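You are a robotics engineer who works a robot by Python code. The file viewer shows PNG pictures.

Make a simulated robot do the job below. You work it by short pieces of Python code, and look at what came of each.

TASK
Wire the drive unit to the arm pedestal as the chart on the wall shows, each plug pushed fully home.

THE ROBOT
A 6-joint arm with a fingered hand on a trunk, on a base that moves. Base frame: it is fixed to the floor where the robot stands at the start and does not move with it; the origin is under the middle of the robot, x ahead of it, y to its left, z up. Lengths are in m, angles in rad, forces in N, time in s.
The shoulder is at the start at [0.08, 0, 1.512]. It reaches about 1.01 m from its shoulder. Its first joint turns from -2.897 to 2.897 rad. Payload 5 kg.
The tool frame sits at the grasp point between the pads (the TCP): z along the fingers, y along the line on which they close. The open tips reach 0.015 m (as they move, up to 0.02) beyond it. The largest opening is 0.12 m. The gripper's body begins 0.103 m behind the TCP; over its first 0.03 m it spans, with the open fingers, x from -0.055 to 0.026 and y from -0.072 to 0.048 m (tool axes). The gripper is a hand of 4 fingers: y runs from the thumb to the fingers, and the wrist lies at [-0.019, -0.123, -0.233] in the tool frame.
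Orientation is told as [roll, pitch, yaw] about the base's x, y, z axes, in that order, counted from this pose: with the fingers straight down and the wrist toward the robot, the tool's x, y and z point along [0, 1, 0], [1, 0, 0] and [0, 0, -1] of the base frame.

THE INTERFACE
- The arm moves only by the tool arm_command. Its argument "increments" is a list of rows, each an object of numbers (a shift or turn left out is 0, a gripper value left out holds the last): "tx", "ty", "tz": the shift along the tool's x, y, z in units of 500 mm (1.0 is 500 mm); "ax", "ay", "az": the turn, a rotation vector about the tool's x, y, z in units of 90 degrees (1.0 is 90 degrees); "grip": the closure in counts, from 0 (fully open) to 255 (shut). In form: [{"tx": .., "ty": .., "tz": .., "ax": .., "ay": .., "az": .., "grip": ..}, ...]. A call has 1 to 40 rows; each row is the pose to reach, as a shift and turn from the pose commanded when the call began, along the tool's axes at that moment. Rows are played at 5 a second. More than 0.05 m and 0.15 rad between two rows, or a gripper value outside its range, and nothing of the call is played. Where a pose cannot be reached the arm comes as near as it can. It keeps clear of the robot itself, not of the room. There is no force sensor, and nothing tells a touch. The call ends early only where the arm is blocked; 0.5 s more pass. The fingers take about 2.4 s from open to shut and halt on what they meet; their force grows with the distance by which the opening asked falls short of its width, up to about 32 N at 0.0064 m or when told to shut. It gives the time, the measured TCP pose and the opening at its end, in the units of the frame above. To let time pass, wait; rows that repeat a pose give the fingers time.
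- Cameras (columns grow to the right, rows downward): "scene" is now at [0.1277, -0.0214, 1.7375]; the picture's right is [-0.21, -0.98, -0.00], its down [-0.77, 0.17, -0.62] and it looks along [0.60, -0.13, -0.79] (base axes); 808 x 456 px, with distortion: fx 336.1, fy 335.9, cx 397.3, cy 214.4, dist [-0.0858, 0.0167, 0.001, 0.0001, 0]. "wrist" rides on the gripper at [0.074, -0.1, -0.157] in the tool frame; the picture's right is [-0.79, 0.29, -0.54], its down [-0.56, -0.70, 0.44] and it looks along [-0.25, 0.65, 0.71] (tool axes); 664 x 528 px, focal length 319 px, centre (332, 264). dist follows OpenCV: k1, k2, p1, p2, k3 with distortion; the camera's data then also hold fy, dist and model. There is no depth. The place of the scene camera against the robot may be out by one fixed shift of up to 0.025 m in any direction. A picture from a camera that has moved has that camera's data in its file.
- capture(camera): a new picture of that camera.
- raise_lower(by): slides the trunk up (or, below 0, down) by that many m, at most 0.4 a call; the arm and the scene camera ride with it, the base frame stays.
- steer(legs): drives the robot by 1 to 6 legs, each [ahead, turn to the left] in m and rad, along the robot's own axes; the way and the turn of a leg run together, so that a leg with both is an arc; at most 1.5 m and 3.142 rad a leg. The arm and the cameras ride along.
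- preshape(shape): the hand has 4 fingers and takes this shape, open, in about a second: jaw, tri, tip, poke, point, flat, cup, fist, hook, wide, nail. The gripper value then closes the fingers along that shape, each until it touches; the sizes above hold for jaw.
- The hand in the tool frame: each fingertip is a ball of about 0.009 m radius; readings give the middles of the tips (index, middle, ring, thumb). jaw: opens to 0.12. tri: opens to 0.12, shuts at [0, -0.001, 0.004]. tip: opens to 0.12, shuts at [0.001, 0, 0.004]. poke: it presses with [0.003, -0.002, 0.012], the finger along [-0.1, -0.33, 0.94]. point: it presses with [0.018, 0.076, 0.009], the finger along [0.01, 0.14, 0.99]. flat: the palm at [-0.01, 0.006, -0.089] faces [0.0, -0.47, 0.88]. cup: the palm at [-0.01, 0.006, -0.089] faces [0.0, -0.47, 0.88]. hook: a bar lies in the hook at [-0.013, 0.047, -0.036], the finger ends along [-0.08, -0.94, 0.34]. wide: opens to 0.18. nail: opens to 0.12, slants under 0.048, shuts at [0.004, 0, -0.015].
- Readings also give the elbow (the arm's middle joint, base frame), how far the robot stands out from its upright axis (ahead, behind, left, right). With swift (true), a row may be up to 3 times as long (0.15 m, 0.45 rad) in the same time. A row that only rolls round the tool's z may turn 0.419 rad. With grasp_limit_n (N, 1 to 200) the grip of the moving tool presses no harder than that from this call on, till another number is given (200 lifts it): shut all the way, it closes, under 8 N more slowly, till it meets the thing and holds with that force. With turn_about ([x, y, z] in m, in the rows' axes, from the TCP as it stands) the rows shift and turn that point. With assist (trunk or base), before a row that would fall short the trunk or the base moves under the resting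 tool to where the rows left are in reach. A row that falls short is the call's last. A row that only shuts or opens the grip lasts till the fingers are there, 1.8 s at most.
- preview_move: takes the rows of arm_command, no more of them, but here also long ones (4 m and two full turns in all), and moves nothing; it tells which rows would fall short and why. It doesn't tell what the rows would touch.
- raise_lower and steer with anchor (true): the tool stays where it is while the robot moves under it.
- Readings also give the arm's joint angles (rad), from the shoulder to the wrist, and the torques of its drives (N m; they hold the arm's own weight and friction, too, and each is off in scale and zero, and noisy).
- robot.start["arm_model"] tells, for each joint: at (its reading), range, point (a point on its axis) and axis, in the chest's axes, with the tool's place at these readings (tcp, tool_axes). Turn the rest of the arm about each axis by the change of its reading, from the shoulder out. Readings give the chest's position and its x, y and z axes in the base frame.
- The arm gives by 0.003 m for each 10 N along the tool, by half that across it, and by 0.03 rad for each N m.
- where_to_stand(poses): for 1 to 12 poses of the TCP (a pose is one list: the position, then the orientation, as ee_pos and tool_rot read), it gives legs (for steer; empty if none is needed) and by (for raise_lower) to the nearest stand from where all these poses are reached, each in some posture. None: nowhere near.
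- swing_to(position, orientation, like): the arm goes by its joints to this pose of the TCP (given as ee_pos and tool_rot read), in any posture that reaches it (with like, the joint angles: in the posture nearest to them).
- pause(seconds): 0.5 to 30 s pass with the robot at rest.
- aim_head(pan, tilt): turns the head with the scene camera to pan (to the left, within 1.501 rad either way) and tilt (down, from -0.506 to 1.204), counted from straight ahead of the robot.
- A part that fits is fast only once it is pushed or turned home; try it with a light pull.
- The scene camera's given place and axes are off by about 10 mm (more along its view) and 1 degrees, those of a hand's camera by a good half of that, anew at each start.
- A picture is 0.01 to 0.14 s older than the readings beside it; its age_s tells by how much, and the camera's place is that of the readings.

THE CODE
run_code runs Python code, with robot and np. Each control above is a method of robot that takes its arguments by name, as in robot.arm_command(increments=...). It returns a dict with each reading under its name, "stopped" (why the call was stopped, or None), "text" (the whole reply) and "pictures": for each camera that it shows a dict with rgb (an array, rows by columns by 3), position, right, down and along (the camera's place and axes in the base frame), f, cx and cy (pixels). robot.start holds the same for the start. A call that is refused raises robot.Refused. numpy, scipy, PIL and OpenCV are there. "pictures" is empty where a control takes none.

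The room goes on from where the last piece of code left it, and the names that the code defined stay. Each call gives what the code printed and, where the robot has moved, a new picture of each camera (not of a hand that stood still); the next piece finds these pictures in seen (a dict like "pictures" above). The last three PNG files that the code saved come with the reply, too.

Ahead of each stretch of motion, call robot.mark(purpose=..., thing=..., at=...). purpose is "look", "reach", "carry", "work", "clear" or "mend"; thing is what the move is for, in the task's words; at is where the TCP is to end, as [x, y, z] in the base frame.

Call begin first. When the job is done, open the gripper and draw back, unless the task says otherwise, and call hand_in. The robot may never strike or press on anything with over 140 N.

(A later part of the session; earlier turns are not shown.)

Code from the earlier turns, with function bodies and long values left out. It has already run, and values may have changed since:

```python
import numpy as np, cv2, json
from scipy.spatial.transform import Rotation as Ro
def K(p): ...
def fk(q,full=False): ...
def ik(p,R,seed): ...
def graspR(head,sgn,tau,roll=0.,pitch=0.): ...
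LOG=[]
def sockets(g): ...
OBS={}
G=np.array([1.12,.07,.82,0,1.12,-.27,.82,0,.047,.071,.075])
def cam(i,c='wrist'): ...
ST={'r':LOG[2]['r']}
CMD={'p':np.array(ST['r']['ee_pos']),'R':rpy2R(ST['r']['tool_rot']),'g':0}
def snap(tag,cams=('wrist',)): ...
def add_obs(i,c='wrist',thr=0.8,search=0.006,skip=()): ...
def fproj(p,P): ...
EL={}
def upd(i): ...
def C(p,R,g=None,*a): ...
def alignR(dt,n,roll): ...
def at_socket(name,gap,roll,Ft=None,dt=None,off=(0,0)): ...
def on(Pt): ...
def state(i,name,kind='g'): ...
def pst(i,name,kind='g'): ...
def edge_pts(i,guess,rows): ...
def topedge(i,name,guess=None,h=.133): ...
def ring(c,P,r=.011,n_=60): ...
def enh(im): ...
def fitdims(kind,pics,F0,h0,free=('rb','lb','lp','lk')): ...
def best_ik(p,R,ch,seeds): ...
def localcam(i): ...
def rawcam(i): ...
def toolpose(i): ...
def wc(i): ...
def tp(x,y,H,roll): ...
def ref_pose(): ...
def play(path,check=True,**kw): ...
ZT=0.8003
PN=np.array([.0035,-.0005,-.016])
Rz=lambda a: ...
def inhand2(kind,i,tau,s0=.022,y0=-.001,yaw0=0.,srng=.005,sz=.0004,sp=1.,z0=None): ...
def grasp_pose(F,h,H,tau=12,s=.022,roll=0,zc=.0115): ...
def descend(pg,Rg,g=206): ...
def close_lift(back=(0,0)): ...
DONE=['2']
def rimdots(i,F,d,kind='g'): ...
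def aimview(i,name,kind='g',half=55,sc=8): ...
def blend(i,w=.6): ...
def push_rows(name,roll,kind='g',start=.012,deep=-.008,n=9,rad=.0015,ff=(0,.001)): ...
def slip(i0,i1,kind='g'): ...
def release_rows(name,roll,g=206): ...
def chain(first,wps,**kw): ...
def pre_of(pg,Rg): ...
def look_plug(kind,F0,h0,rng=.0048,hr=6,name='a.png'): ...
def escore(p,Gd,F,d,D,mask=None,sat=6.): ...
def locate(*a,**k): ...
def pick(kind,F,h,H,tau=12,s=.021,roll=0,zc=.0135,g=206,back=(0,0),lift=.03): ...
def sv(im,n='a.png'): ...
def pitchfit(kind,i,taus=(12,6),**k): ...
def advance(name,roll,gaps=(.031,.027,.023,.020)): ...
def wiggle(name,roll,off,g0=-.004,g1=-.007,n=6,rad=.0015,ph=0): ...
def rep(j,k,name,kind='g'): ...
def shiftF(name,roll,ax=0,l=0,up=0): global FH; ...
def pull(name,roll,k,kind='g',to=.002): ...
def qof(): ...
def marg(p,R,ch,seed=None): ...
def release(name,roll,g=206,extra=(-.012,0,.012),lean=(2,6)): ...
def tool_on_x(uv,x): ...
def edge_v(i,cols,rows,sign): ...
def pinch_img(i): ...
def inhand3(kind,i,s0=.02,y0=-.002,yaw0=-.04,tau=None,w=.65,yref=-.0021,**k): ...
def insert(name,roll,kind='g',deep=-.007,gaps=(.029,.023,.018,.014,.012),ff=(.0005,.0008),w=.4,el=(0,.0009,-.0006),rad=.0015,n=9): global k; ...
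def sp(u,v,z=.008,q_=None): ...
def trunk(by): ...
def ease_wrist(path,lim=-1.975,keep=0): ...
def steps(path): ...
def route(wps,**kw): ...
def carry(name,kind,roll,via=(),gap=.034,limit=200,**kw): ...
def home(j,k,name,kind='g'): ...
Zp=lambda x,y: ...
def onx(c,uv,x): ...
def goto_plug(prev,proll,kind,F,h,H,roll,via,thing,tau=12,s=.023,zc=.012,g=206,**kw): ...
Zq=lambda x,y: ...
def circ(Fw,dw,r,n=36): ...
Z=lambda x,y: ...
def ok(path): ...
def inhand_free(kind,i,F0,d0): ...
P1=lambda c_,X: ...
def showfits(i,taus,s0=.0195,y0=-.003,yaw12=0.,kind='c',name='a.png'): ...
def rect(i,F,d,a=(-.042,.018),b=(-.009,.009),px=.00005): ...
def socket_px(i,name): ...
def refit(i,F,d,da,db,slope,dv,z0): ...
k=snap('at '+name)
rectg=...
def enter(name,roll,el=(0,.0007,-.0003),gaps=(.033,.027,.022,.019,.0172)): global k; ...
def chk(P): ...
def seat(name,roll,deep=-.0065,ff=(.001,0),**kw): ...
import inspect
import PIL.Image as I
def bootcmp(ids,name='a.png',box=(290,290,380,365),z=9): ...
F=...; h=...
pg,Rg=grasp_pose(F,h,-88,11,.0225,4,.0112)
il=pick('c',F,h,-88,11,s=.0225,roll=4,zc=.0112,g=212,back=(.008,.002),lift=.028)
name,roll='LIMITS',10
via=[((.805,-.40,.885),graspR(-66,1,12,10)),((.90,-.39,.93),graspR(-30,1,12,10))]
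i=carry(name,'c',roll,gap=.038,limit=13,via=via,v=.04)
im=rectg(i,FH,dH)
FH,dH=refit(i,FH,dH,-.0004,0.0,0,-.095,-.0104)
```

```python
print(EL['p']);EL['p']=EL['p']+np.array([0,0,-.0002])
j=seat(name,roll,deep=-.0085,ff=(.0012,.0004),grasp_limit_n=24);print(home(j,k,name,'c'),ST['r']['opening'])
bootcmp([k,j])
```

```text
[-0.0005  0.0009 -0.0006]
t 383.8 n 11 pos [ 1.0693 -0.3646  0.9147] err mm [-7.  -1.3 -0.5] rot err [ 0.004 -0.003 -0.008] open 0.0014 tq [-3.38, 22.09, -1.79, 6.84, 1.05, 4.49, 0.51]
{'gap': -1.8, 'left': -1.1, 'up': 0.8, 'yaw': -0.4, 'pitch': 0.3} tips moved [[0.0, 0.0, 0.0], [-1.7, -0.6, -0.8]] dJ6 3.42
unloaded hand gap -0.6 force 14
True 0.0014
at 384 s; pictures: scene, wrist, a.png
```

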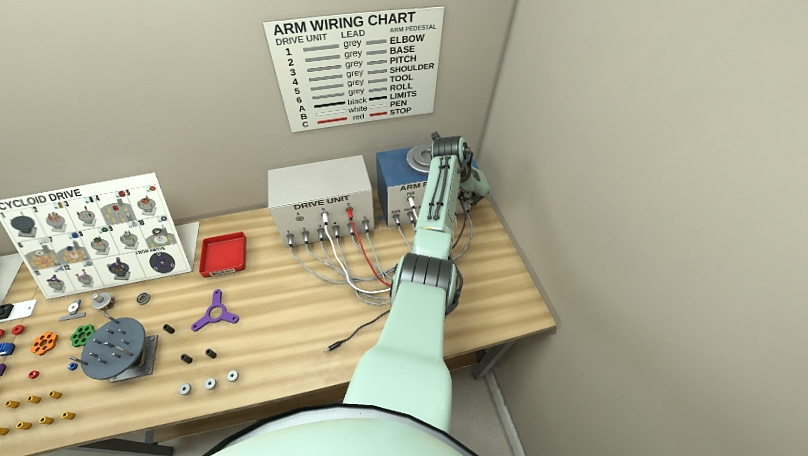

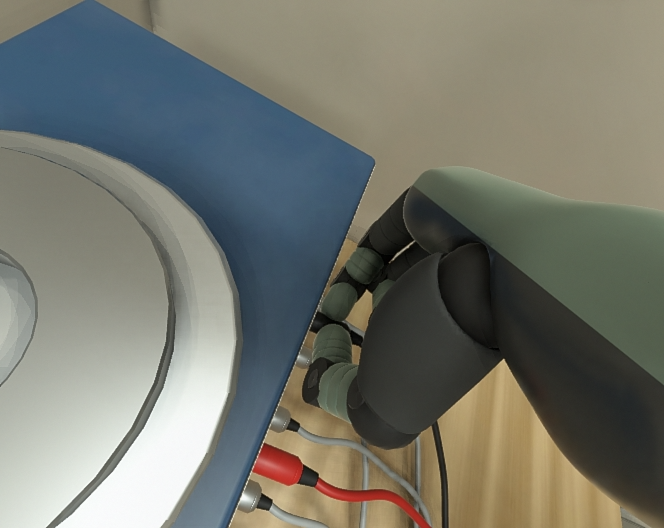

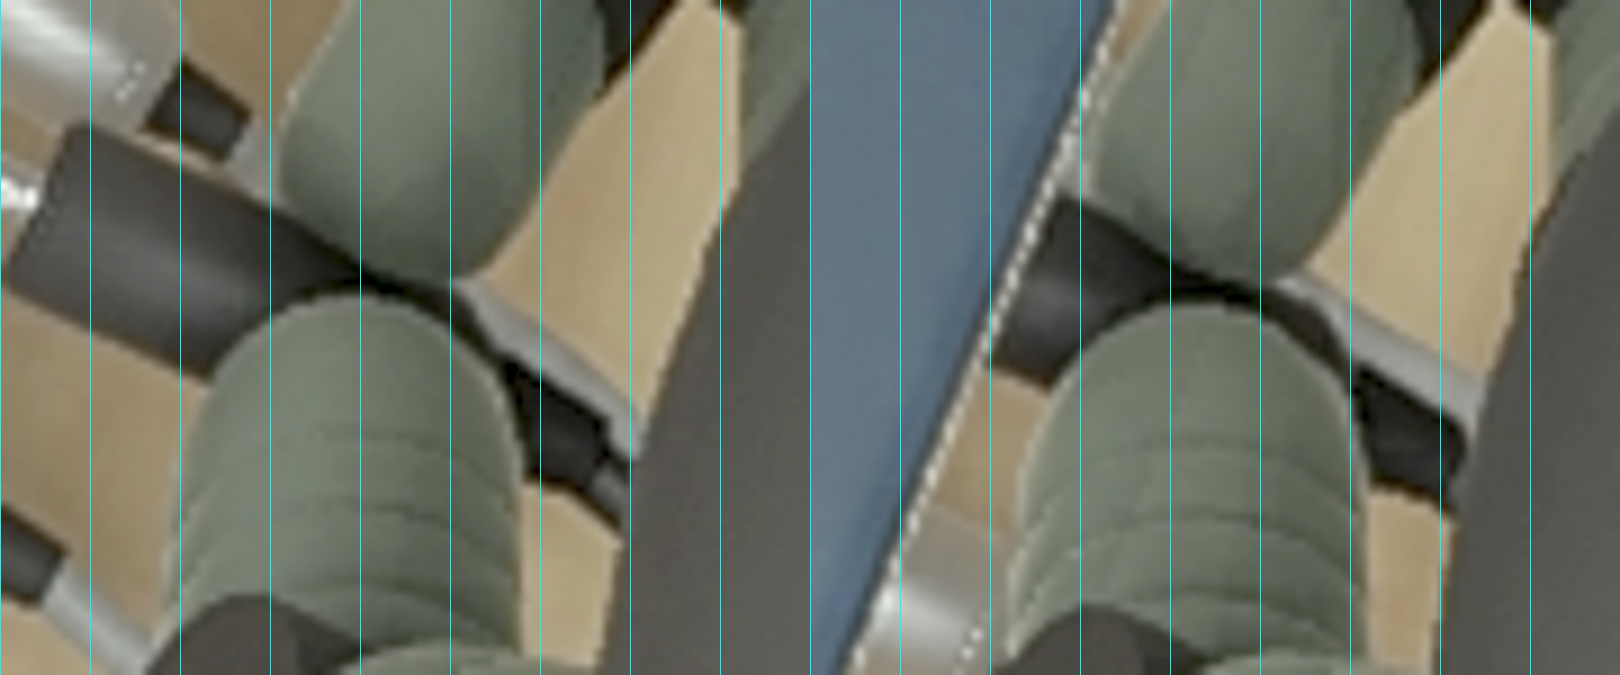

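```python
i=pull(name,roll,k,'c',to=.0025);print(ST['r']['opening']);bootcmp([j,i])
q=snap('scene LIMITS',('scene','wrist'))
I.fromarray(LOG[q]['scene']['rgb'][290:380,290:410]).resize((1200,900),I.BICUBIC).save('b.png')
```

```text
t 384.8 n 3 pos [ 1.0669 -0.363   0.9161] err mm [1.5 1.7 1.3] rot err [-0.    -0.004  0.   ] open 0.0008 tq [1.36, 17.34, -1.44, 4.63, -1.56, -0.78, 0.08]
{'gap': 0.7, 'left': 0.5, 'up': 2.7, 'yaw': -0.0, 'pitch': 0.5} tips moved [[-0.4, -0.3, -0.6], [-0.6, 0.2, 0.0]] dJ6 -1.85
0.0008
at 385 s; pictures: scene, wrist, a.png, b.png
```

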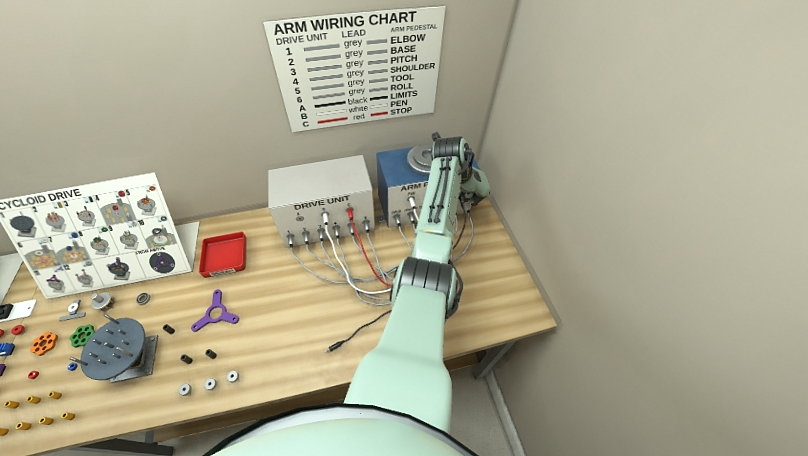

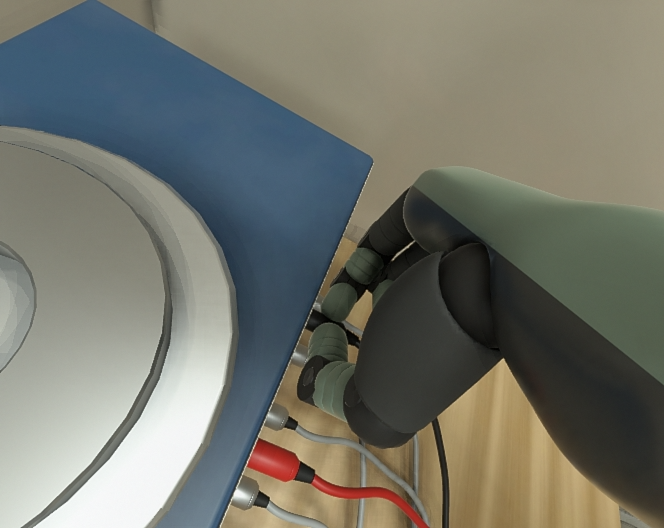

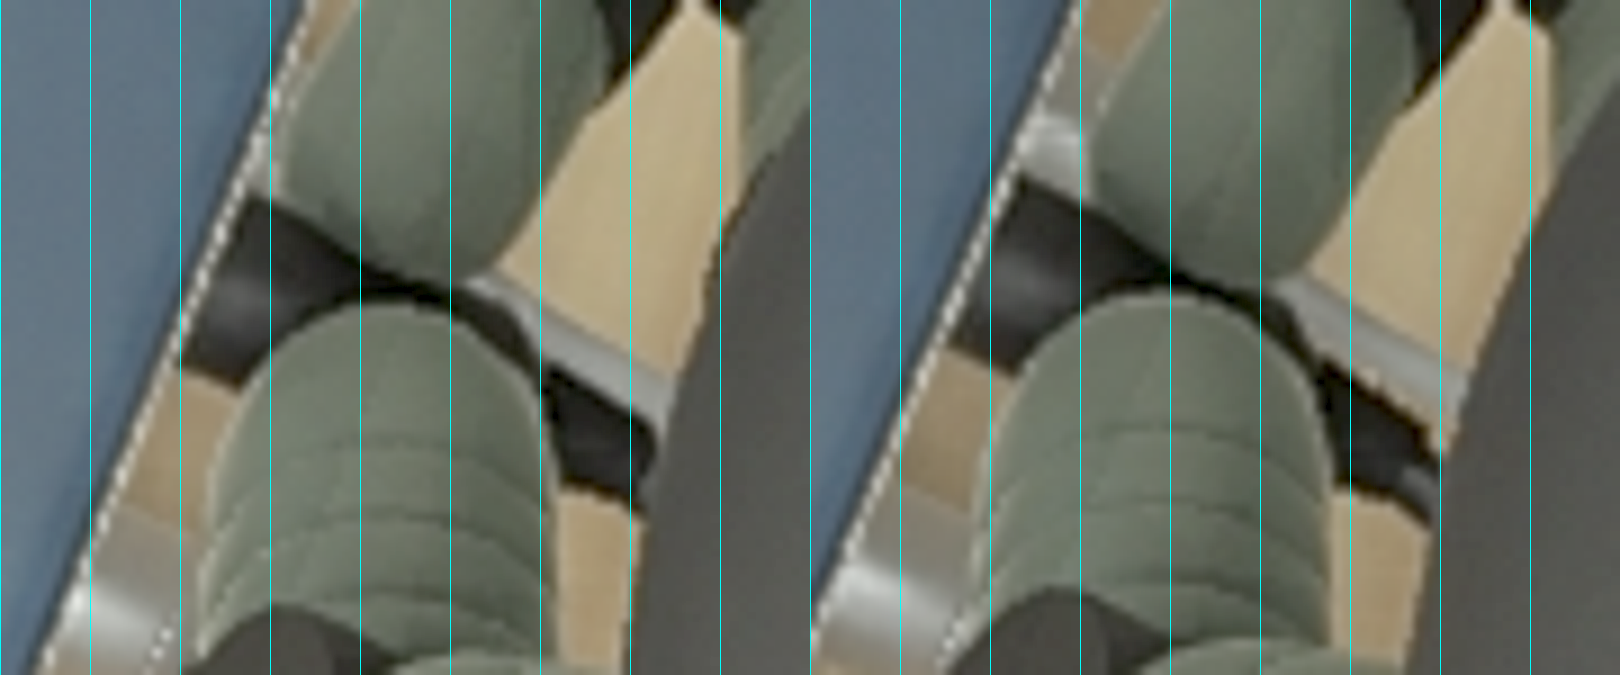

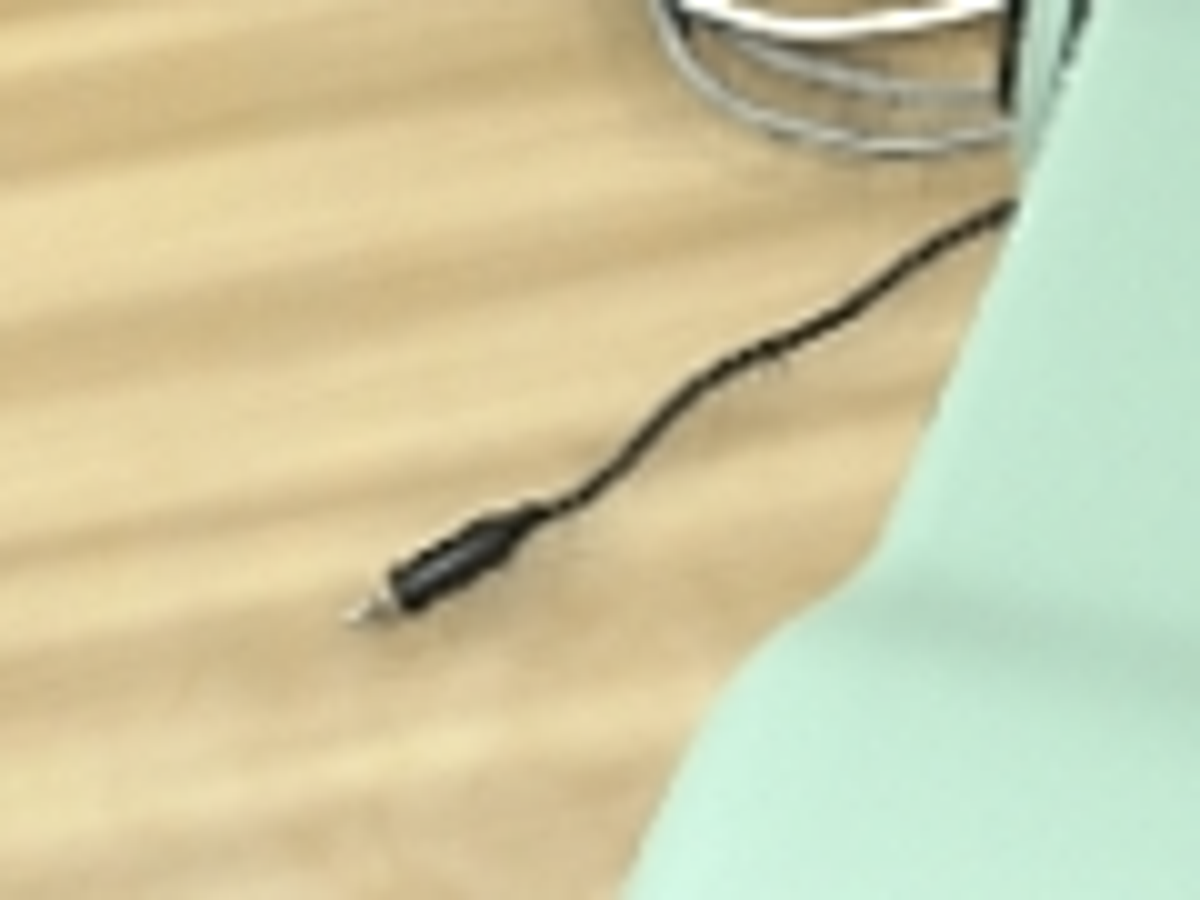

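```python
DONE.append('LIMITS')
a=sp(329.5,349.0,.006,q);b=sp(344.0,341.0,.006,q);h=np.arctan2(*(a-b)[[1,0]]);print(a,b,np.linalg.norm(a-b),np.degrees(h))
F=np.array([a[0],a[1],ZT+.006]);ch=np.array(ST['r']['chest position']);print(ch)
for H,r_ in ((100,0),(100,8),(100,14),(95,10),(105,12)):
    pg,Rg=grasp_pose(F,h,H,11,.0225,r_,.0112)
    V=[((1.0,-.34,.965),graspR(6,1,15,9)),((.87,-.15,.94),graspR(50,1,13,8))]
    print(H,r_);chk([(pre_of(pg,Rg),Rg),(pg,Rg)])
    print(ok(route([C(a_,b_,212) for a_,b_ in V]+[C(pre_of(pg,Rg),Rg,212),C(pg,Rg,212)],v=.046)))
for r_ in (0,10,16):
    print(r_);chk([at_socket('A',.046,r_),at_socket('A',.038,r_),at_socket('A',-.008,r_)])
```

```text
[0.7482 0.0672 0.8063] [0.7604 0.0292 0.8063] 0.03999146388511188 107.83138681988267
[0.3415 0.0011 1.4216]
100 0
[0.76 0.04 0.83] [ 0.21 -0.37  0.    2.14  0.4  -1.23 -0.35] 0.0 wrist [ 0.65 -0.05  1.06]
[0.76 0.05 0.8 ] [ 0.17 -0.38  0.    2.04  0.4  -1.11 -0.36] 0.0 wrist [ 0.65 -0.04  1.02]
would fall short: row 14, 15, 16, 17 (row 14: the arm would meet the robot's body; short by 0.0
100 8
[0.75 0.04 0.83] [ 0.16 -0.29  0.    2.13  0.31 -1.41 -0.25] 0.0 wrist [ 0.68 -0.04  1.07]
[0.75 0.05 0.8 ] [ 0.13 -0.31  0.    2.03  0.31 -1.29 -0.25] 0.0 wrist [ 0.68 -0.03  1.04]
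would fall short: row 16, 17 (row 16: the arm would meet the robot's body; short by 0.028 m and
100 14
[0.75 0.04 0.83] [ 0.14 -0.23  0.    2.11  0.27 -1.53 -0.19] 0.0 wrist [ 0.7  -0.04  1.08]
[0.75 0.04 0.8 ] [ 0.11 -0.25  0.    2.01  0.26 -1.41 -0.19] 0.0 wrist [ 0.7  -0.03  1.04]
ok
95 10
[0.75 0.04 0.83] [ 0.13 -0.29  0.    2.14  0.25 -1.41 -0.13] 0.0 wrist [ 0.68 -0.03  1.08]
[0.75 0.05 0.8 ] [ 0.1  -0.3   0.    2.04  0.25 -1.29 -0.13] 0.0 wrist [ 0.68 -0.02  1.04]
would fall short: row 15, 16 (row 15: the arm would meet the robot's body; short by 0.029 m and
105 12
[0.75 0.04 0.83] [ 0.16 -0.23  0.    2.1   0.32 -1.52 -0.3 ] 0.0 wrist [ 0.7  -0.04  1.08]
[0.75 0.04 0.8 ] [ 0.13 -0.25  0.    2.    0.31 -1.4  -0.31] 0.0 wrist [ 0.7  -0.04  1.04]
ok
0
[1.01 0.09 0.91] [-0.38  0.51  0.    1.33 -0.69 -1.88  1.82] 0.0 wrist [0.95 0.22 1.14]
[1.02 0.09 0.91] [-0.38  0.53  0.    1.3  -0.69 -1.86  1.83] 0.0 wrist [0.96 0.22 1.14]
[1.07 0.09 0.91] [-0.35  0.66  0.    1.07 -0.67 -1.77  1.87] 0.0 wrist [1.01 0.22 1.14]
10
[1.01 0.1  0.91] [-0.32  0.49  0.    1.42 -0.52 -1.88  1.8 ] 0.0 wrist [0.95 0.18 1.16]
[1.02 0.1  0.91] [-0.31  0.51  0.    1.39 -0.52 -1.86  1.81] 0.0 wrist [0.96 0.18 1.16]
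[1.07 0.1  0.91] [-0.29  0.63  0.    1.18 -0.51 -1.78  1.83] 0.0 wrist [1.01 0.18 1.16]
16
[1.01 0.1  0.91] [-0.28  0.48  0.    1.47 -0.41 -1.88  1.8 ] 0.0 wrist [0.95 0.15 1.17]
[1.02 0.1  0.91] [-0.27  0.49  0.    1.44 -0.41 -1.86  1.8 ] 0.0 wrist [0.96 0.15 1.17]
[1.07 0.1  0.91] [-0.25  0.61  0.    1.23 -0.4  -1.78  1.82] 0.0 wrist [1.01 0.15 1.17]
at 385 s; pictures: scene, wrist
```

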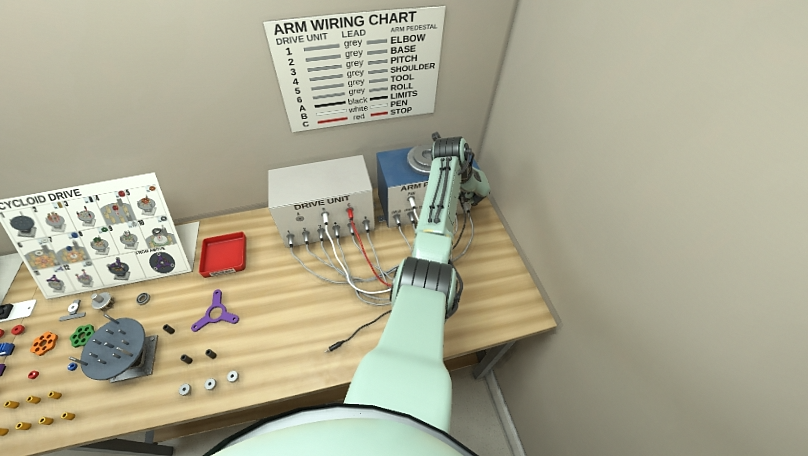

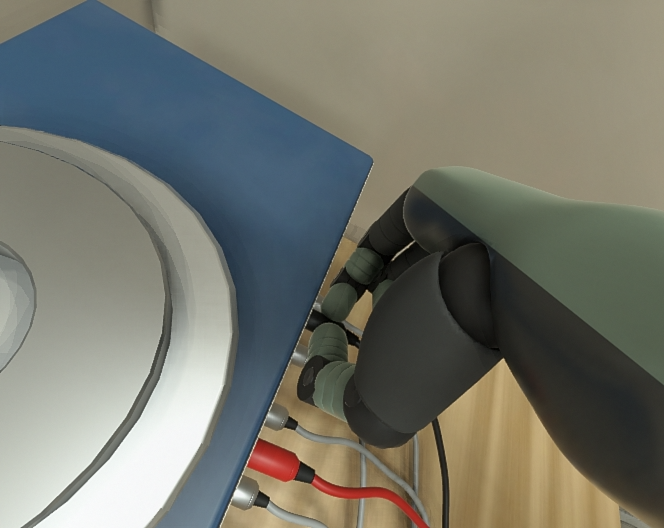

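```python
for t,d in enumerate(LOG):
    if d['tag'] in ('down','lifted'):
        p,R=toolpose(t);print(t,d['tag'],p.round(4),'roll',np.degrees(np.arcsin(-R[2,1]*-1)).round(1),'tau',np.degrees(np.arcsin(R[2,0])).round(1),'open',d['r']['opening'])
print(PN,ST['r']['fingertips'])
for t,d in enumerate(LOG[-25:]):
    if d['tag']=='down': print(d['r']['fingertips'])
```

```text
11 lifted [1.0292 0.2158 0.849 ] roll 3.2 tau 19.9 open 0.0007
36 down [ 1.0157 -0.2583  0.7944] roll -0.0 tau 12.0 open 0.0236
38 lifted [ 1.0118 -0.2579  0.824 ] roll -0.1 tau 12.0 open 0.009
45 down [0.9441 0.2504 0.7984] roll 0.1 tau 12.1 open 0.0236
46 lifted [0.9451 0.2509 0.828 ] roll 0.2 tau 12.1 open 0.0071
53 down [0.919  0.177  0.7941] roll -0.2 tau 12.0 open 0.0243
54 lifted [0.9187 0.1699 0.8233] roll -0.2 tau 11.9 open 0.0093
65 down [0.8291 0.1455 0.7987] roll -7.3 tau 12.1 open 0.0238
66 lifted [0.8287 0.1398 0.8261] roll -7.2 tau 12.1 open 0.0083
73 down [ 0.8439 -0.4426  0.7958] roll -6.3 tau 11.9 open 0.024
74 lifted [ 0.844  -0.4336  0.8242] roll -6.2 tau 11.8 open 0.0081
81 down [ 0.9533 -0.345   0.7981] roll -8.5 tau 12.0 open 0.0238
82 lifted [ 0.9535 -0.3388  0.8274] roll -8.6 tau 12.1 open 0.0072
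88 down [0.7852 0.1414 0.7956] roll -4.9 tau 12.0 open 0.024
89 lifted [0.7832 0.1342 0.8246] roll -5.0 tau 11.9 open 0.0103
96 down [0.6934 0.2847 0.795 ] roll 5.5 tau 12.2 open 0.0177
97 lifted [0.6946 0.277  0.8228] roll 5.6 tau 12.2 open 0.008
104 down [ 0.7016 -0.3079  0.7952] roll -5.7 tau 12.9 open 0.0233
105 lifted [ 0.7053 -0.3041  0.8207] roll -5.8 tau 13.0 open 0.0077
111 down [ 0.9311 -0.4177  0.7984] roll -8.7 tau 11.8 open 0.0241
112 lifted [ 0.9317 -0.4107  0.8267] roll -9.1 tau 11.8 open 0.0091
119 down [ 0.7848 -0.4693  0.7955] roll -3.8 tau 10.1 open 0.0237
120 lifted [ 0.7861 -0.4566  0.8245] roll -3.8 tau 10.1 open 0.0115
129 down [0.8776 0.1158 0.796 ] roll 0.1 tau 12.1 open 0.0211
130 lifted [0.867  0.1195 0.8281] roll -0.1 tau 12.0 open 0.0029
147 down [ 0.9029 -0.3888  0.7944] roll -2.4 tau 10.9 open 0.0199
148 lifted [ 0.9029 -0.3857  0.8242] roll -2.5 tau 11.0 open 0.0049
158 down [0.9915 0.2213 0.7949] roll 0.2 tau 11.2 open 0.0197
159 lifted [0.9882 0.228  0.8261] roll 0.4 tau 11.2 open 0.0043
173 down [0.8978 0.0739 0.7957] roll -0.1 tau 11.1 open 0.0208
174 lifted [0.8987 0.0669 0.825 ] roll -0.0 tau 11.0 open 0.004
182 down [ 0.752  -0.4101  0.7957] roll -3.9 tau 11.2 open 0.0209
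183 lifted [ 0.7623 -0.4061  0.8231] roll -4.0 tau 11.2 open 0.0035
[ 0.0035 -0.0005 -0.016 ] [[0.0052, 0.0099, -0.0144], [-0.0117, -0.0031, -0.07], [-0.033, -0.006, -0.0772], [0.0024, -0.0129, -0.016]]
[[0.0045, 0.0192, -0.0145], [-0.011, -0.0036, -0.0559], [-0.0329, -0.0076, -0.0659], [0.0027, -0.0202, -0.0168]]
[[0.0036, 0.0197, -0.0151], [-0.0125, -0.0046, -0.056], [-0.0329, -0.0095, -0.065], [0.0038, -0.0205, -0.0159]]
at 385 s; pictures: none, as the robot has not moved
```

```python
ch0=np.array(ST['r']['chest position'])
for dx,dz in ((0,.05),(0,.09),(0,.12),(-.04,0),(-.05,0)):
    ch=ch0+[dx,0,dz];print('--',dx,dz)
    pg,Rg=grasp_pose(F,h,105,11,.0225,4,.0112);chk([(pre_of(pg,Rg),Rg),(pg,Rg),at_socket('A',.046,10),at_socket('A',-.009,10)])
ch=ch0
print(ST['r']['elbow'] if 'elbow' in ST['r'] else list(ST['r'].keys()))
```

```text
-- 0 0.05
[0.76 0.04 0.83] [ 0.21 -0.31  0.    1.98  0.42 -1.23 -0.45] 0.0 wrist [ 0.67 -0.05  1.07]
[0.75 0.05 0.8 ] [ 0.18 -0.31  0.    1.87  0.43 -1.11 -0.48] 0.0 wrist [ 0.67 -0.04  1.03]
[1.01 0.1  0.91] [-0.32  0.47  0.    1.31 -0.5  -1.76  1.87] 0.0 wrist [0.95 0.18 1.16]
[1.07 0.1  0.91] [-0.29  0.62  0.    1.04 -0.5  -1.65  1.9 ] 0.0 wrist [1.01 0.18 1.16]
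-- 0 0.09
[0.76 0.04 0.83] [ 0.21 -0.3   0.    1.86  0.44 -1.12 -0.51] 0.0 wrist [ 0.67 -0.05  1.07]
[0.75 0.05 0.8 ] [ 0.18 -0.3   0.    1.74  0.45 -1.01 -0.53] 0.0 wrist [ 0.67 -0.04  1.03]
[1.01 0.1  0.91] [-0.32  0.46  0.    1.2  -0.5  -1.66  1.93] 0.0 wrist [0.95 0.18 1.16]
[1.07 0.1  0.91] [-0.29  0.63  0.    0.91 -0.49 -1.54  1.96] 0.0 wrist [1.01 0.18 1.16]
-- 0 0.12
[0.76 0.04 0.83] [ 0.21 -0.29  0.    1.76  0.46 -1.05 -0.55] 0.0 wrist [ 0.67 -0.05  1.07]
[0.75 0.05 0.8 ] [ 0.18 -0.27  0.    1.63  0.48 -0.93 -0.58] 0.0 wrist [ 0.67 -0.04  1.03]
[1.01 0.1  0.91] [-0.32  0.47  0.    1.1  -0.49 -1.58  1.97] 0.0 wrist [0.95 0.18 1.16]
[1.07 0.1  0.91] [-0.29  0.66  0.    0.77 -0.5  -1.44  2.02] 0.0 wrist [1.01 0.18 1.16]
-- -0.04 0
[0.76 0.04 0.83] [ 0.18 -0.21  0.    2.04  0.39 -1.37 -0.36] 0.0 wrist [ 0.67 -0.05  1.07]
[0.75 0.05 0.8 ] [ 0.16 -0.22  0.    1.94  0.39 -1.26 -0.38] 0.0 wrist [ 0.67 -0.04  1.03]
[1.01 0.1  0.91] [-0.3   0.59  0.    1.25 -0.51 -1.8   1.82] 0.0 wrist [0.95 0.18 1.16]
[1.07 0.1  0.91] [-0.27  0.76  0.    0.95 -0.5  -1.67  1.87] 0.0 wrist [1.01 0.18 1.16]
-- -0.05 0
[0.76 0.04 0.83] [ 0.17 -0.18  0.    2.02  0.39 -1.37 -0.35] 0.0 wrist [ 0.67 -0.05  1.07]
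[0.75 0.05 0.8 ] [ 0.15 -0.2   0.    1.92  0.39 -1.26 -0.37] 0.0 wrist [ 0.67 -0.04  1.03]
[1.01 0.1  0.91] [-0.29  0.62  0.    1.2  -0.51 -1.78  1.83] 0.0 wrist [0.95 0.18 1.16]
[1.07 0.1  0.91] [-0.27  0.79  0.    0.88 -0.5  -1.64  1.88] 0.0 wrist [1.01 0.18 1.16]
[0.697, -0.1343, 1.1504]
at 385 s; pictures: none, as the robot has not moved
```

```python
EL['p']=np.array([0,.0006,-.0003])
play(release('LIMITS',10,g=212))
q0=snap('released LIMITS',('scene','wrist'))
pg,Rg=grasp_pose(F,h,105,11,.0225,3,.0112)
robot.mark(purpose="reach",thing="black lead's left plug",at=[float(v) for v in pg])
r=robot.steer(legs=[[-.04,0]]);ST['r']={k_:v for k_,v in r.items() if k_ not in('pictures','text')}
p_,R_=ref_pose();print(r['stopped'],r['robot x, y, heading'],r['chest position'],r['ee_pos'],p_,(p_-CMD['p'])*1e3,Ro.from_matrix(R_@CMD['R'].T).as_rotvec())
CMD['p'],CMD['R']=p_,R_
q=snap('backed',('scene','wrist'))
for t in (q0,q):
    print(add_obs(t,'scene',thr=.6,skip=DONE),OBS[(t,'scene')],fproj(cam(t,'scene'),sockets(G)['A'][None]))
print(sp(329.5,349.0,.006,q0),fproj(cam(q,'scene'),F[None]))
```

```text
t 387.1 n 5 pos [ 1.0504 -0.3661  0.9449] err mm [-1.1 -0.  -1.2] rot err [-0.001 -0.002 -0.003] open 0.022 tq [0.55, 17.75, -1.94, 5.04, -0.64, 1.09, 0.25]
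None [0.3002, 0.0026, 0.006] [0.3026, -0.0003, 1.4212] [1.0107, -0.366, 0.9457] [ 1.0107 -0.3648  0.946 ] [-40.804    1.236   -0.1202] [-0.0002 -0.0013 -0.0022]
{'A': 0.96} {'A': array([299.4913, 218.2505])} [[299.2769 218.4493]]
{'A': 0.97} {'A': array([299.0215, 207.5929])} [[298.8452 207.6957]]
[0.7479 0.0669 0.8063] [[327.7045 333.7085]]
at 389 s; pictures: scene, wrist
```

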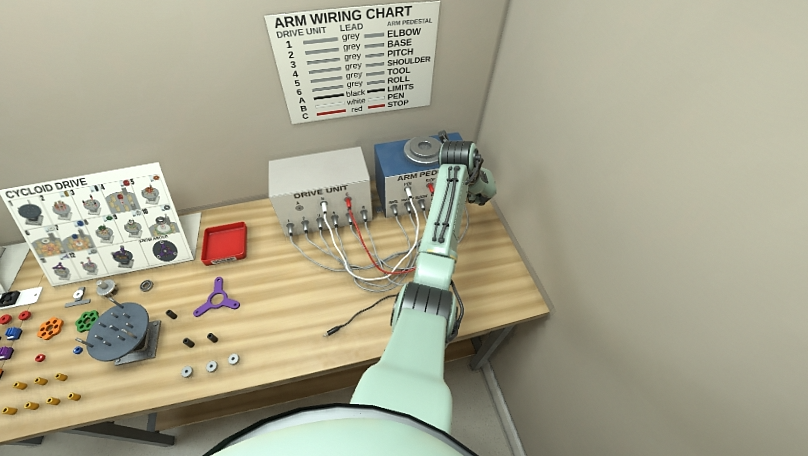

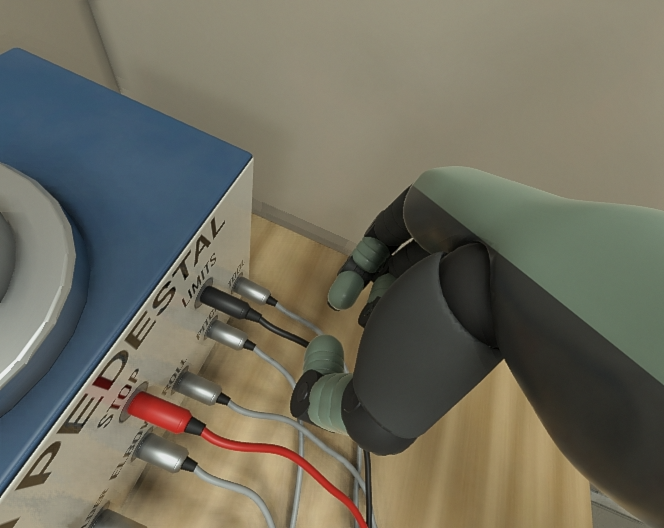

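```python
ch=np.array(ST['r']['chest position'])
EL['p']=np.array([0,.0006,-.0006])
pg,Rg=grasp_pose(F,h,105,11,.0225,3,.0112)
wps=[C((.93,-.28,.955),graspR(28,1,15,9),212),C((.805,-.06,.905),graspR(78,1,13,7),212),C(pre_of(pg,Rg),Rg,212)]
path=route(wps,v=.046);print(len(path),ok(path),ok(path+[C(pg,Rg,212)]))
assert ok(path+[C(pg,Rg,212)])=='ok'
play(path)
F,h=look_plug('c',F,h)
```

```text
Traceback (most recent call last):
  File "code100", line 10, in ease_wrist
    q2,e=ik(p-ch,lean(p,R,a),q_)
         ~~^^^^^^^^^^^^^^^^^^^^^
  File "code5", line 12, in ik
    r=least_squares(f,np.clip(np.array(seed)[IDX],lo+1e-3,hi-1e-3),bounds=(lo,hi),xtol=1e-8,ftol=1e-8)
  File "code5", line 9, in f
    q=np.zeros(7);q[IDX]=x;pp,RR=fk(q)
                                 ~~^^^
  File "code3", line 17, in fk
    Ri=Ro.from_rotvec(AX[i]/np.linalg.norm(AX[i])*(q[i]-q0[i])).as_matrix()
                                                        ~~^^^
TypeError: 'int' object is not subscriptable
at 389 s; pictures: none, as the robot has not moved
```

```python
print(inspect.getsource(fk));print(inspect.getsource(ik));print(robot.start['arm_model'])
import types
mine={'q0','a','b','c','p','R','r','t','d','V','c0','I','im','ch0','p_','R_','dx','dz','fn','path','wps','via'}
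for n_,f_ in list(globals().items()):
    if isinstance(f_,types.FunctionType):
        def names(co):
            import dis
            s={x.argval for x in dis.get_instructions(co) if x.opname=='LOAD_GLOBAL'}
            for cc in co.co_consts:
                if isinstance(cc,types.CodeType): s|=names(cc)
            return s
        u=names(f_.__code__)&mine
        if u: print(n_,u)
```

```text
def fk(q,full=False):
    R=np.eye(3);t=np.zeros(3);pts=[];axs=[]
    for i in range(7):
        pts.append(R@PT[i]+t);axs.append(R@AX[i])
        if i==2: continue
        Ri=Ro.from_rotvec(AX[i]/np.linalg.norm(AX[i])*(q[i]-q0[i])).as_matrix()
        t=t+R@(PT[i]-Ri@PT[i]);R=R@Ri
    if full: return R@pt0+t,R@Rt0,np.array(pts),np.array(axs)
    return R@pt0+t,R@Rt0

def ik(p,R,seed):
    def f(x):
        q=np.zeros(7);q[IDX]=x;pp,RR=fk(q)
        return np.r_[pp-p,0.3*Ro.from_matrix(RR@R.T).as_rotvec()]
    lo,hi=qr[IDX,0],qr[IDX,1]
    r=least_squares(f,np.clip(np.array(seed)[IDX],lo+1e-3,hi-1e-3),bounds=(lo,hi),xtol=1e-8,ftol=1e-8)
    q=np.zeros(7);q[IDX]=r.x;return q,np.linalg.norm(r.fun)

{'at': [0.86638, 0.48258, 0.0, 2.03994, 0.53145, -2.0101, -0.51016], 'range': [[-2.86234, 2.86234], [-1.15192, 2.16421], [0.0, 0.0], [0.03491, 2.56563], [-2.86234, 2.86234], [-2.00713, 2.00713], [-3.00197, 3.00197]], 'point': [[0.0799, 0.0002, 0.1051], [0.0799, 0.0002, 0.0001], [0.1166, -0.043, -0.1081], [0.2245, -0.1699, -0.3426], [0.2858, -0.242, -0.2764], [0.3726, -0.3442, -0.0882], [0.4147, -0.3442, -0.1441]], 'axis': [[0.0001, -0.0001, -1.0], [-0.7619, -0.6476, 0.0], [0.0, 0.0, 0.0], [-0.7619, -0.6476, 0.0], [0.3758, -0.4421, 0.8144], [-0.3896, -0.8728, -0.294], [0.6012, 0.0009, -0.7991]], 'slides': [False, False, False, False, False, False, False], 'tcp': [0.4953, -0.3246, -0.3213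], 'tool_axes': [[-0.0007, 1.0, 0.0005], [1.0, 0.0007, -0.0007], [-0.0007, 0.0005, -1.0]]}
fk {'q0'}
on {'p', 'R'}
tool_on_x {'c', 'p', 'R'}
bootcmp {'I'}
at 389 s; pictures: none, as the robot has not moved
```

```python
q0=np.array(robot.start['arm_model']['at'])
print(fk(np.array(ST['r']['joint angles']))[0]+ch,ST['r']['ee_pos'])
path=route(wps,v=.046);print(len(path),ok(path),ok(path+[C(pg,Rg,212)]))
assert ok(path+[C(pg,Rg,212)])=='ok'
play(path)
F,h=look_plug('c',F,h)
```

```text
[ 1.0106 -0.3701  0.9464] [1.0107, -0.366, 0.9457]
16 ok ok
t 392.3 n 16 pos [0.7602 0.0371 0.8337] err mm [ 3.4 -0.1 -0.5] rot err [-0.005  0.     0.001] open 0.022 tq [0.89, 3.14, -1.7, 5.07, 0.89, 1.3, 0.29]
plug [0.7486 0.0671 0.8063] 108.0 41.0 1 sockets
at 392 s; pictures: scene, wrist, a.png
```

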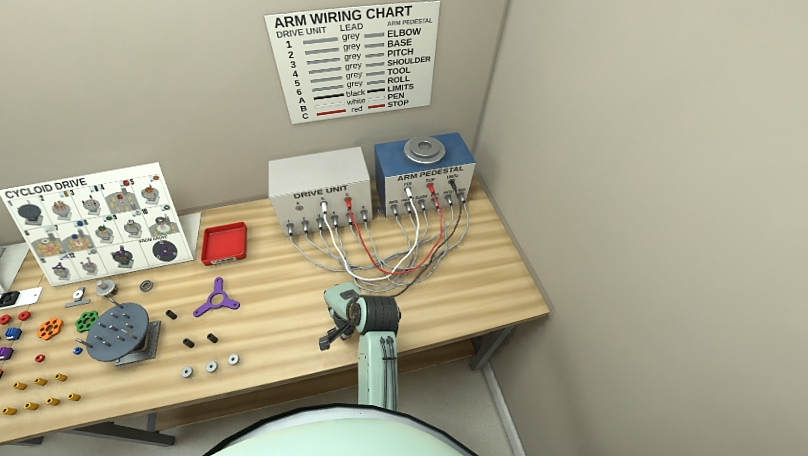

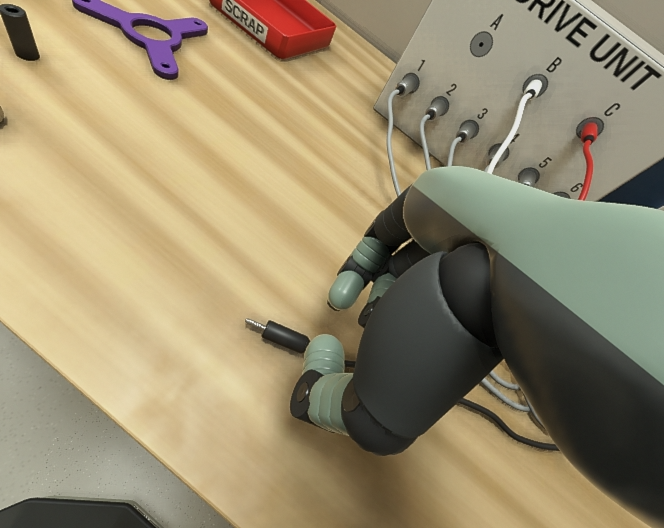

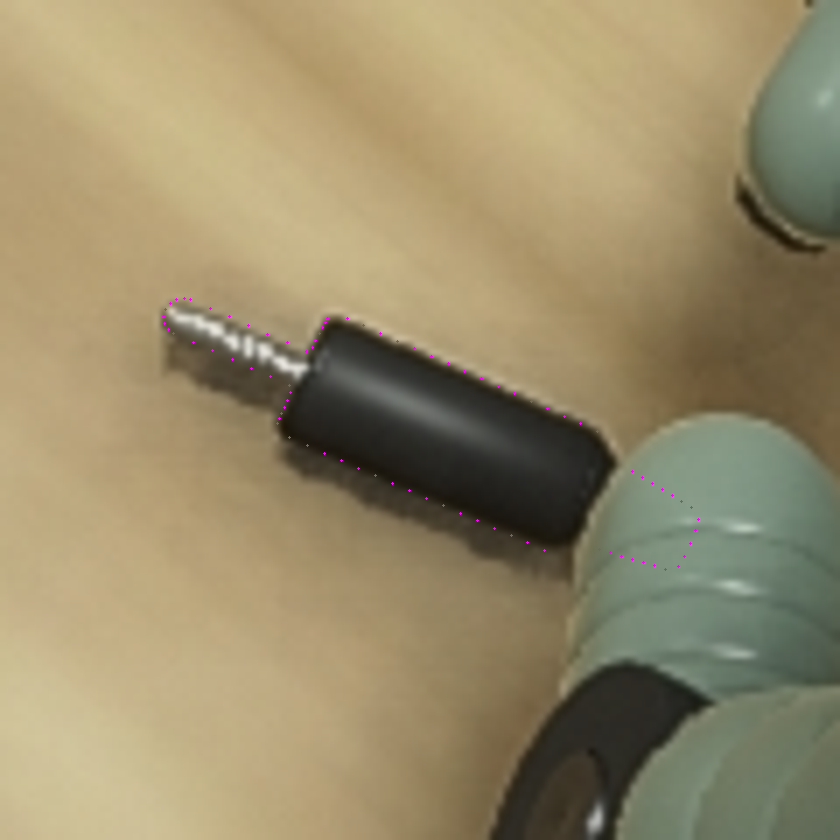

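```python
t=len(LOG)-1;print(EL['p'],OBS[(t,'wrist')],fproj(wc(t),sockets(G)['A'][None]))
EL['p']=np.array([EL['p'][0]*.75,EL['p'][1]*.8,.0005])
il=pick('c',F,h,106,11,s=.0225,roll=3,zc=.0112,g=212,back=(.008,0),lift=.03)
FH,dH=inhand2('c',il,11,s0=.021,y0=-.003)
```

```text
[ 0.003  -0.0004 -0.0009] {'A': array([480.7454,  44.0725])} [[480.544  43.072]]
t 393.9 n 6 pos [0.7526 0.0436 0.7956] err mm [-0.4 -1.9  1. ] rot err [-0.004 -0.001 -0.001] open 0.022 tq [0.78, 2.9, -2.02, 5.23, 0.93, 1.24, 0.33]
down off [-3.  -0.5  0.1]
t 396.1 n 5 pos [0.7613 0.0467 0.8241] err mm [ 0.3  1.2 -0.5] rot err [-0.006  0.001 -0.001] open 0.0034 tq [0.05, 4.07, -2.3, 5.21, 0.81, 1.12, 0.27]
in hand: s 20.6 y -4.1 yaw -5.5 dz 0.1 dpitch 0.1 score 45.8
at 396 s; pictures: scene, wrist
```

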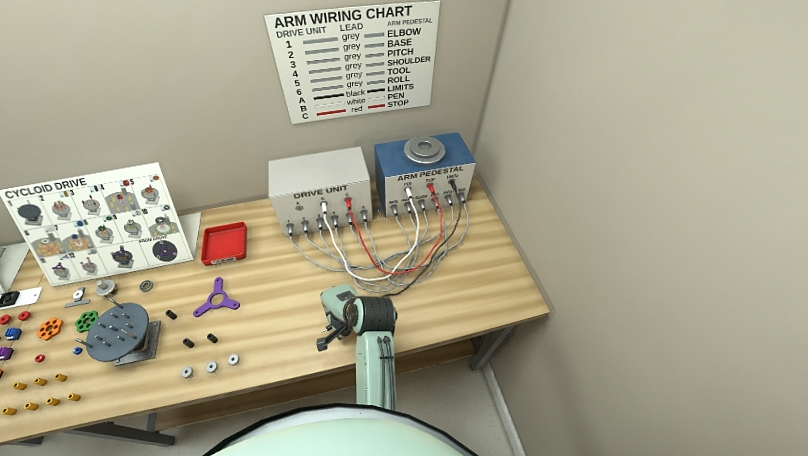

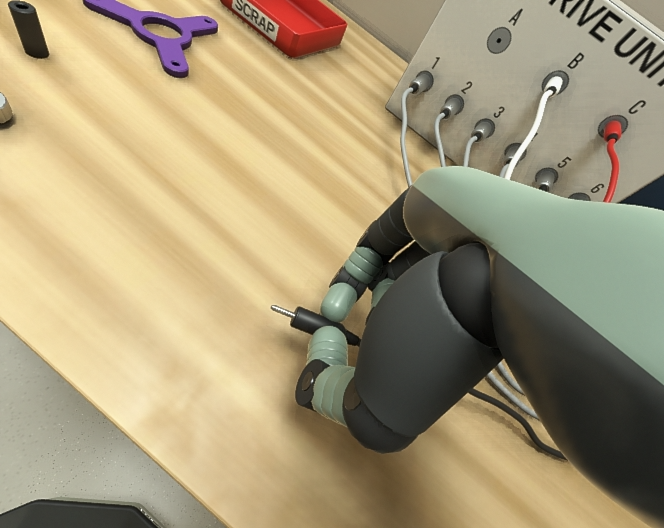

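```python
name,roll='A',10
EL['p']=np.array([0,.0006,-.0003])
via=[((.81,.062,.905),graspR(80,1,12,5)),((.905,.08,.94),graspR(38,1,13,8))]
chk(via+[at_socket(name,.038,roll),at_socket(name,-.009,roll)])
i=carry(name,'c',roll,gap=.038,limit=13,via=via,v=.04)
FH,dH=inhand2('c',i,11,s0=.021,y0=-.0035,yaw0=-.06)
im=rectg(i,FH,dH);sv((255*(im/255.)**.5).astype(np.uint8),'a.png')
```

```text
[0.81 0.06 0.9 ] [-0.04 -0.1   0.    2.17  0.05 -1.47  0.31] 0.0 wrist [0.7  0.01 1.14]
[0.9  0.08 0.94] [-0.26  0.19  0.    1.94 -0.39 -1.72  1.11] 0.0 wrist [0.79 0.11 1.18]
[1.02 0.09 0.91] [-0.29  0.63  0.    1.18 -0.49 -1.82  1.89] 0.0 wrist [0.97 0.18 1.16]
[1.07 0.1  0.91] [-0.27  0.78  0.    0.9  -0.48 -1.69  1.94] 0.0 wrist [1.01 0.18 1.16]
t 400.5 n 19 pos [1.0205 0.0939 0.914 ] err mm [-0.1  0.1 -0.1] rot err [ 0.001  0.003 -0.002] open 0.0019 tq [-0.19, 16.29, -1.9, 5.17, -1.12, -0.1, 0.21]
{}
local [0. 0. 0. 0. 0. 0.] [0.0055, 0.0088, -0.0139] [0.0029, -0.0134, -0.0156]
in hand: s 20.3 y -3.5 yaw -3.4 dz 0.1 dpitch 0.0 score 38.1
model dv -0.112; origin px 649 300
at 401 s; pictures: scene, wrist, a.png
```

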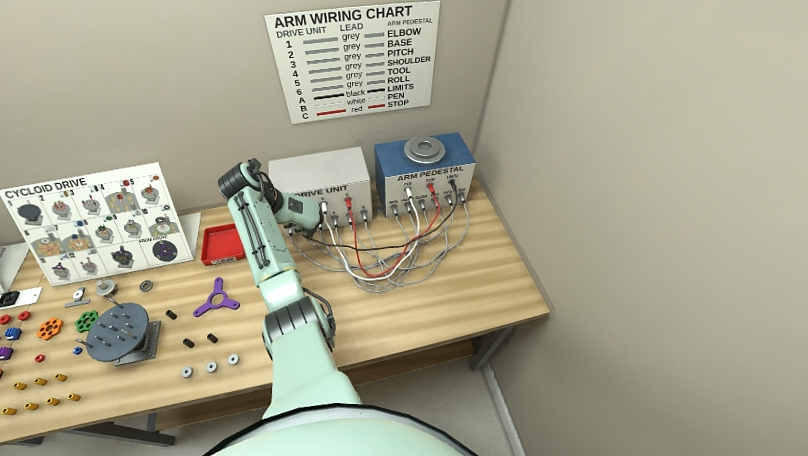

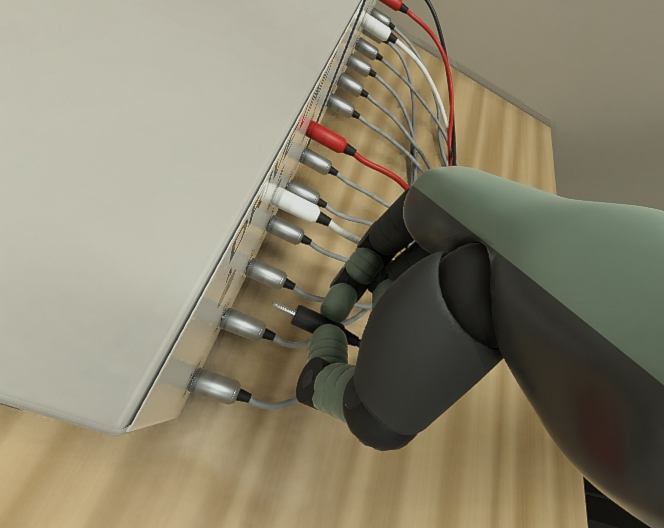

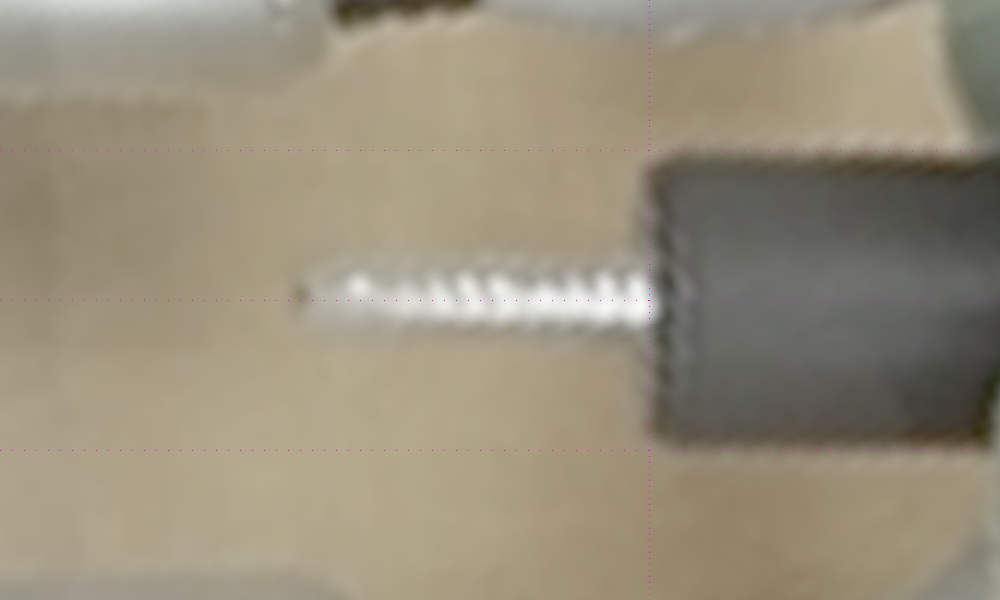

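```python
FH,dH=refit(i,FH,dH,-.0002,0.0,0,-.098,-.0102);upd(i);print(EL['p'])
j=enter(name,roll)
```

```text
s 20.0 y -3.4 tau 11.7 yaw -3.0
[-0.0017 -0.     -0.0008]
t 402.0 n 5 pos [1.0418 0.094  0.9151] err mm [-1.  -0.8  0.6] rot err [ 0.001  0.002 -0.001] open 0.0019 tq [0.58, 17.18, -1.48, 4.57, -1.15, 0.04, 0.22]
{'gap': 18.1, 'left': -1.6, 'up': 1.0, 'yaw': -0.1, 'pitch': 0.0} chest [0.3005, 0.001, 1.4208]
t 403.3 n 4 pos [1.0498 0.0966 0.9132] err mm [-0.3  1.  -0.9] rot err [ 0.002  0.    -0.004] open 0.0019 tq [-0.08, 18.05, -2.57, 4.76, -0.81, 0.98, 0.3]
{'gap': 10.7, 'left': 0.4, 'up': -0.4, 'yaw': -0.2, 'pitch': 0.2} tips moved [[0.0, 0.0, 0.0], [0.0, 0.0, 0.0]] dJ6 0.94
at 403 s; pictures: scene, wrist
```

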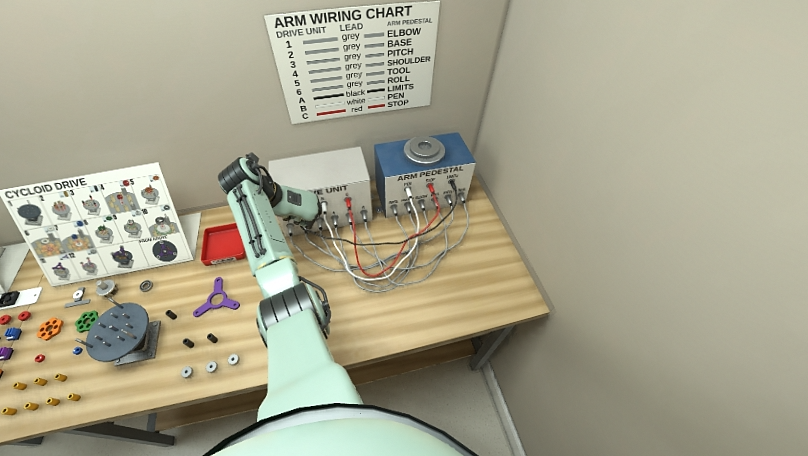

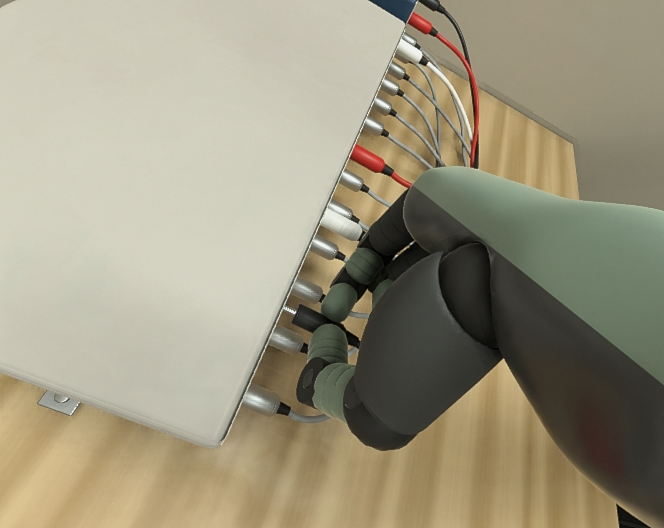

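```python
print(EL['p']);EL['p']=EL['p']+np.array([0,.0004,-.0002])
j=seat(name,roll,deep=-.008,ff=(.0006,.0004),grasp_limit_n=24);print(home(j,k,name,'c'),ST['r']['opening'])
bootcmp([k,j])
```

```text
[-0.0009 -0.0002 -0.    ]
t 405.8 n 11 pos [1.0644 0.0952 0.915 ] err mm [-4.  -1.   0.3] rot err [ 0.002  0.001 -0.006] open 0.0009 tq [0.53, 21.69, -1.98, 5.95, -1.23, 4.3, 0.5]
{'gap': -4.3, 'left': -1.0, 'up': -0.2, 'yaw': -0.2, 'pitch': 0.2} tips moved [[0.0, 0.0, 0.0], [-3.7, 0.8, -1.7]] dJ6 4.26
unloaded hand gap -2.8 force 17
True 0.0009
at 406 s; pictures: scene, wrist, a.png
```

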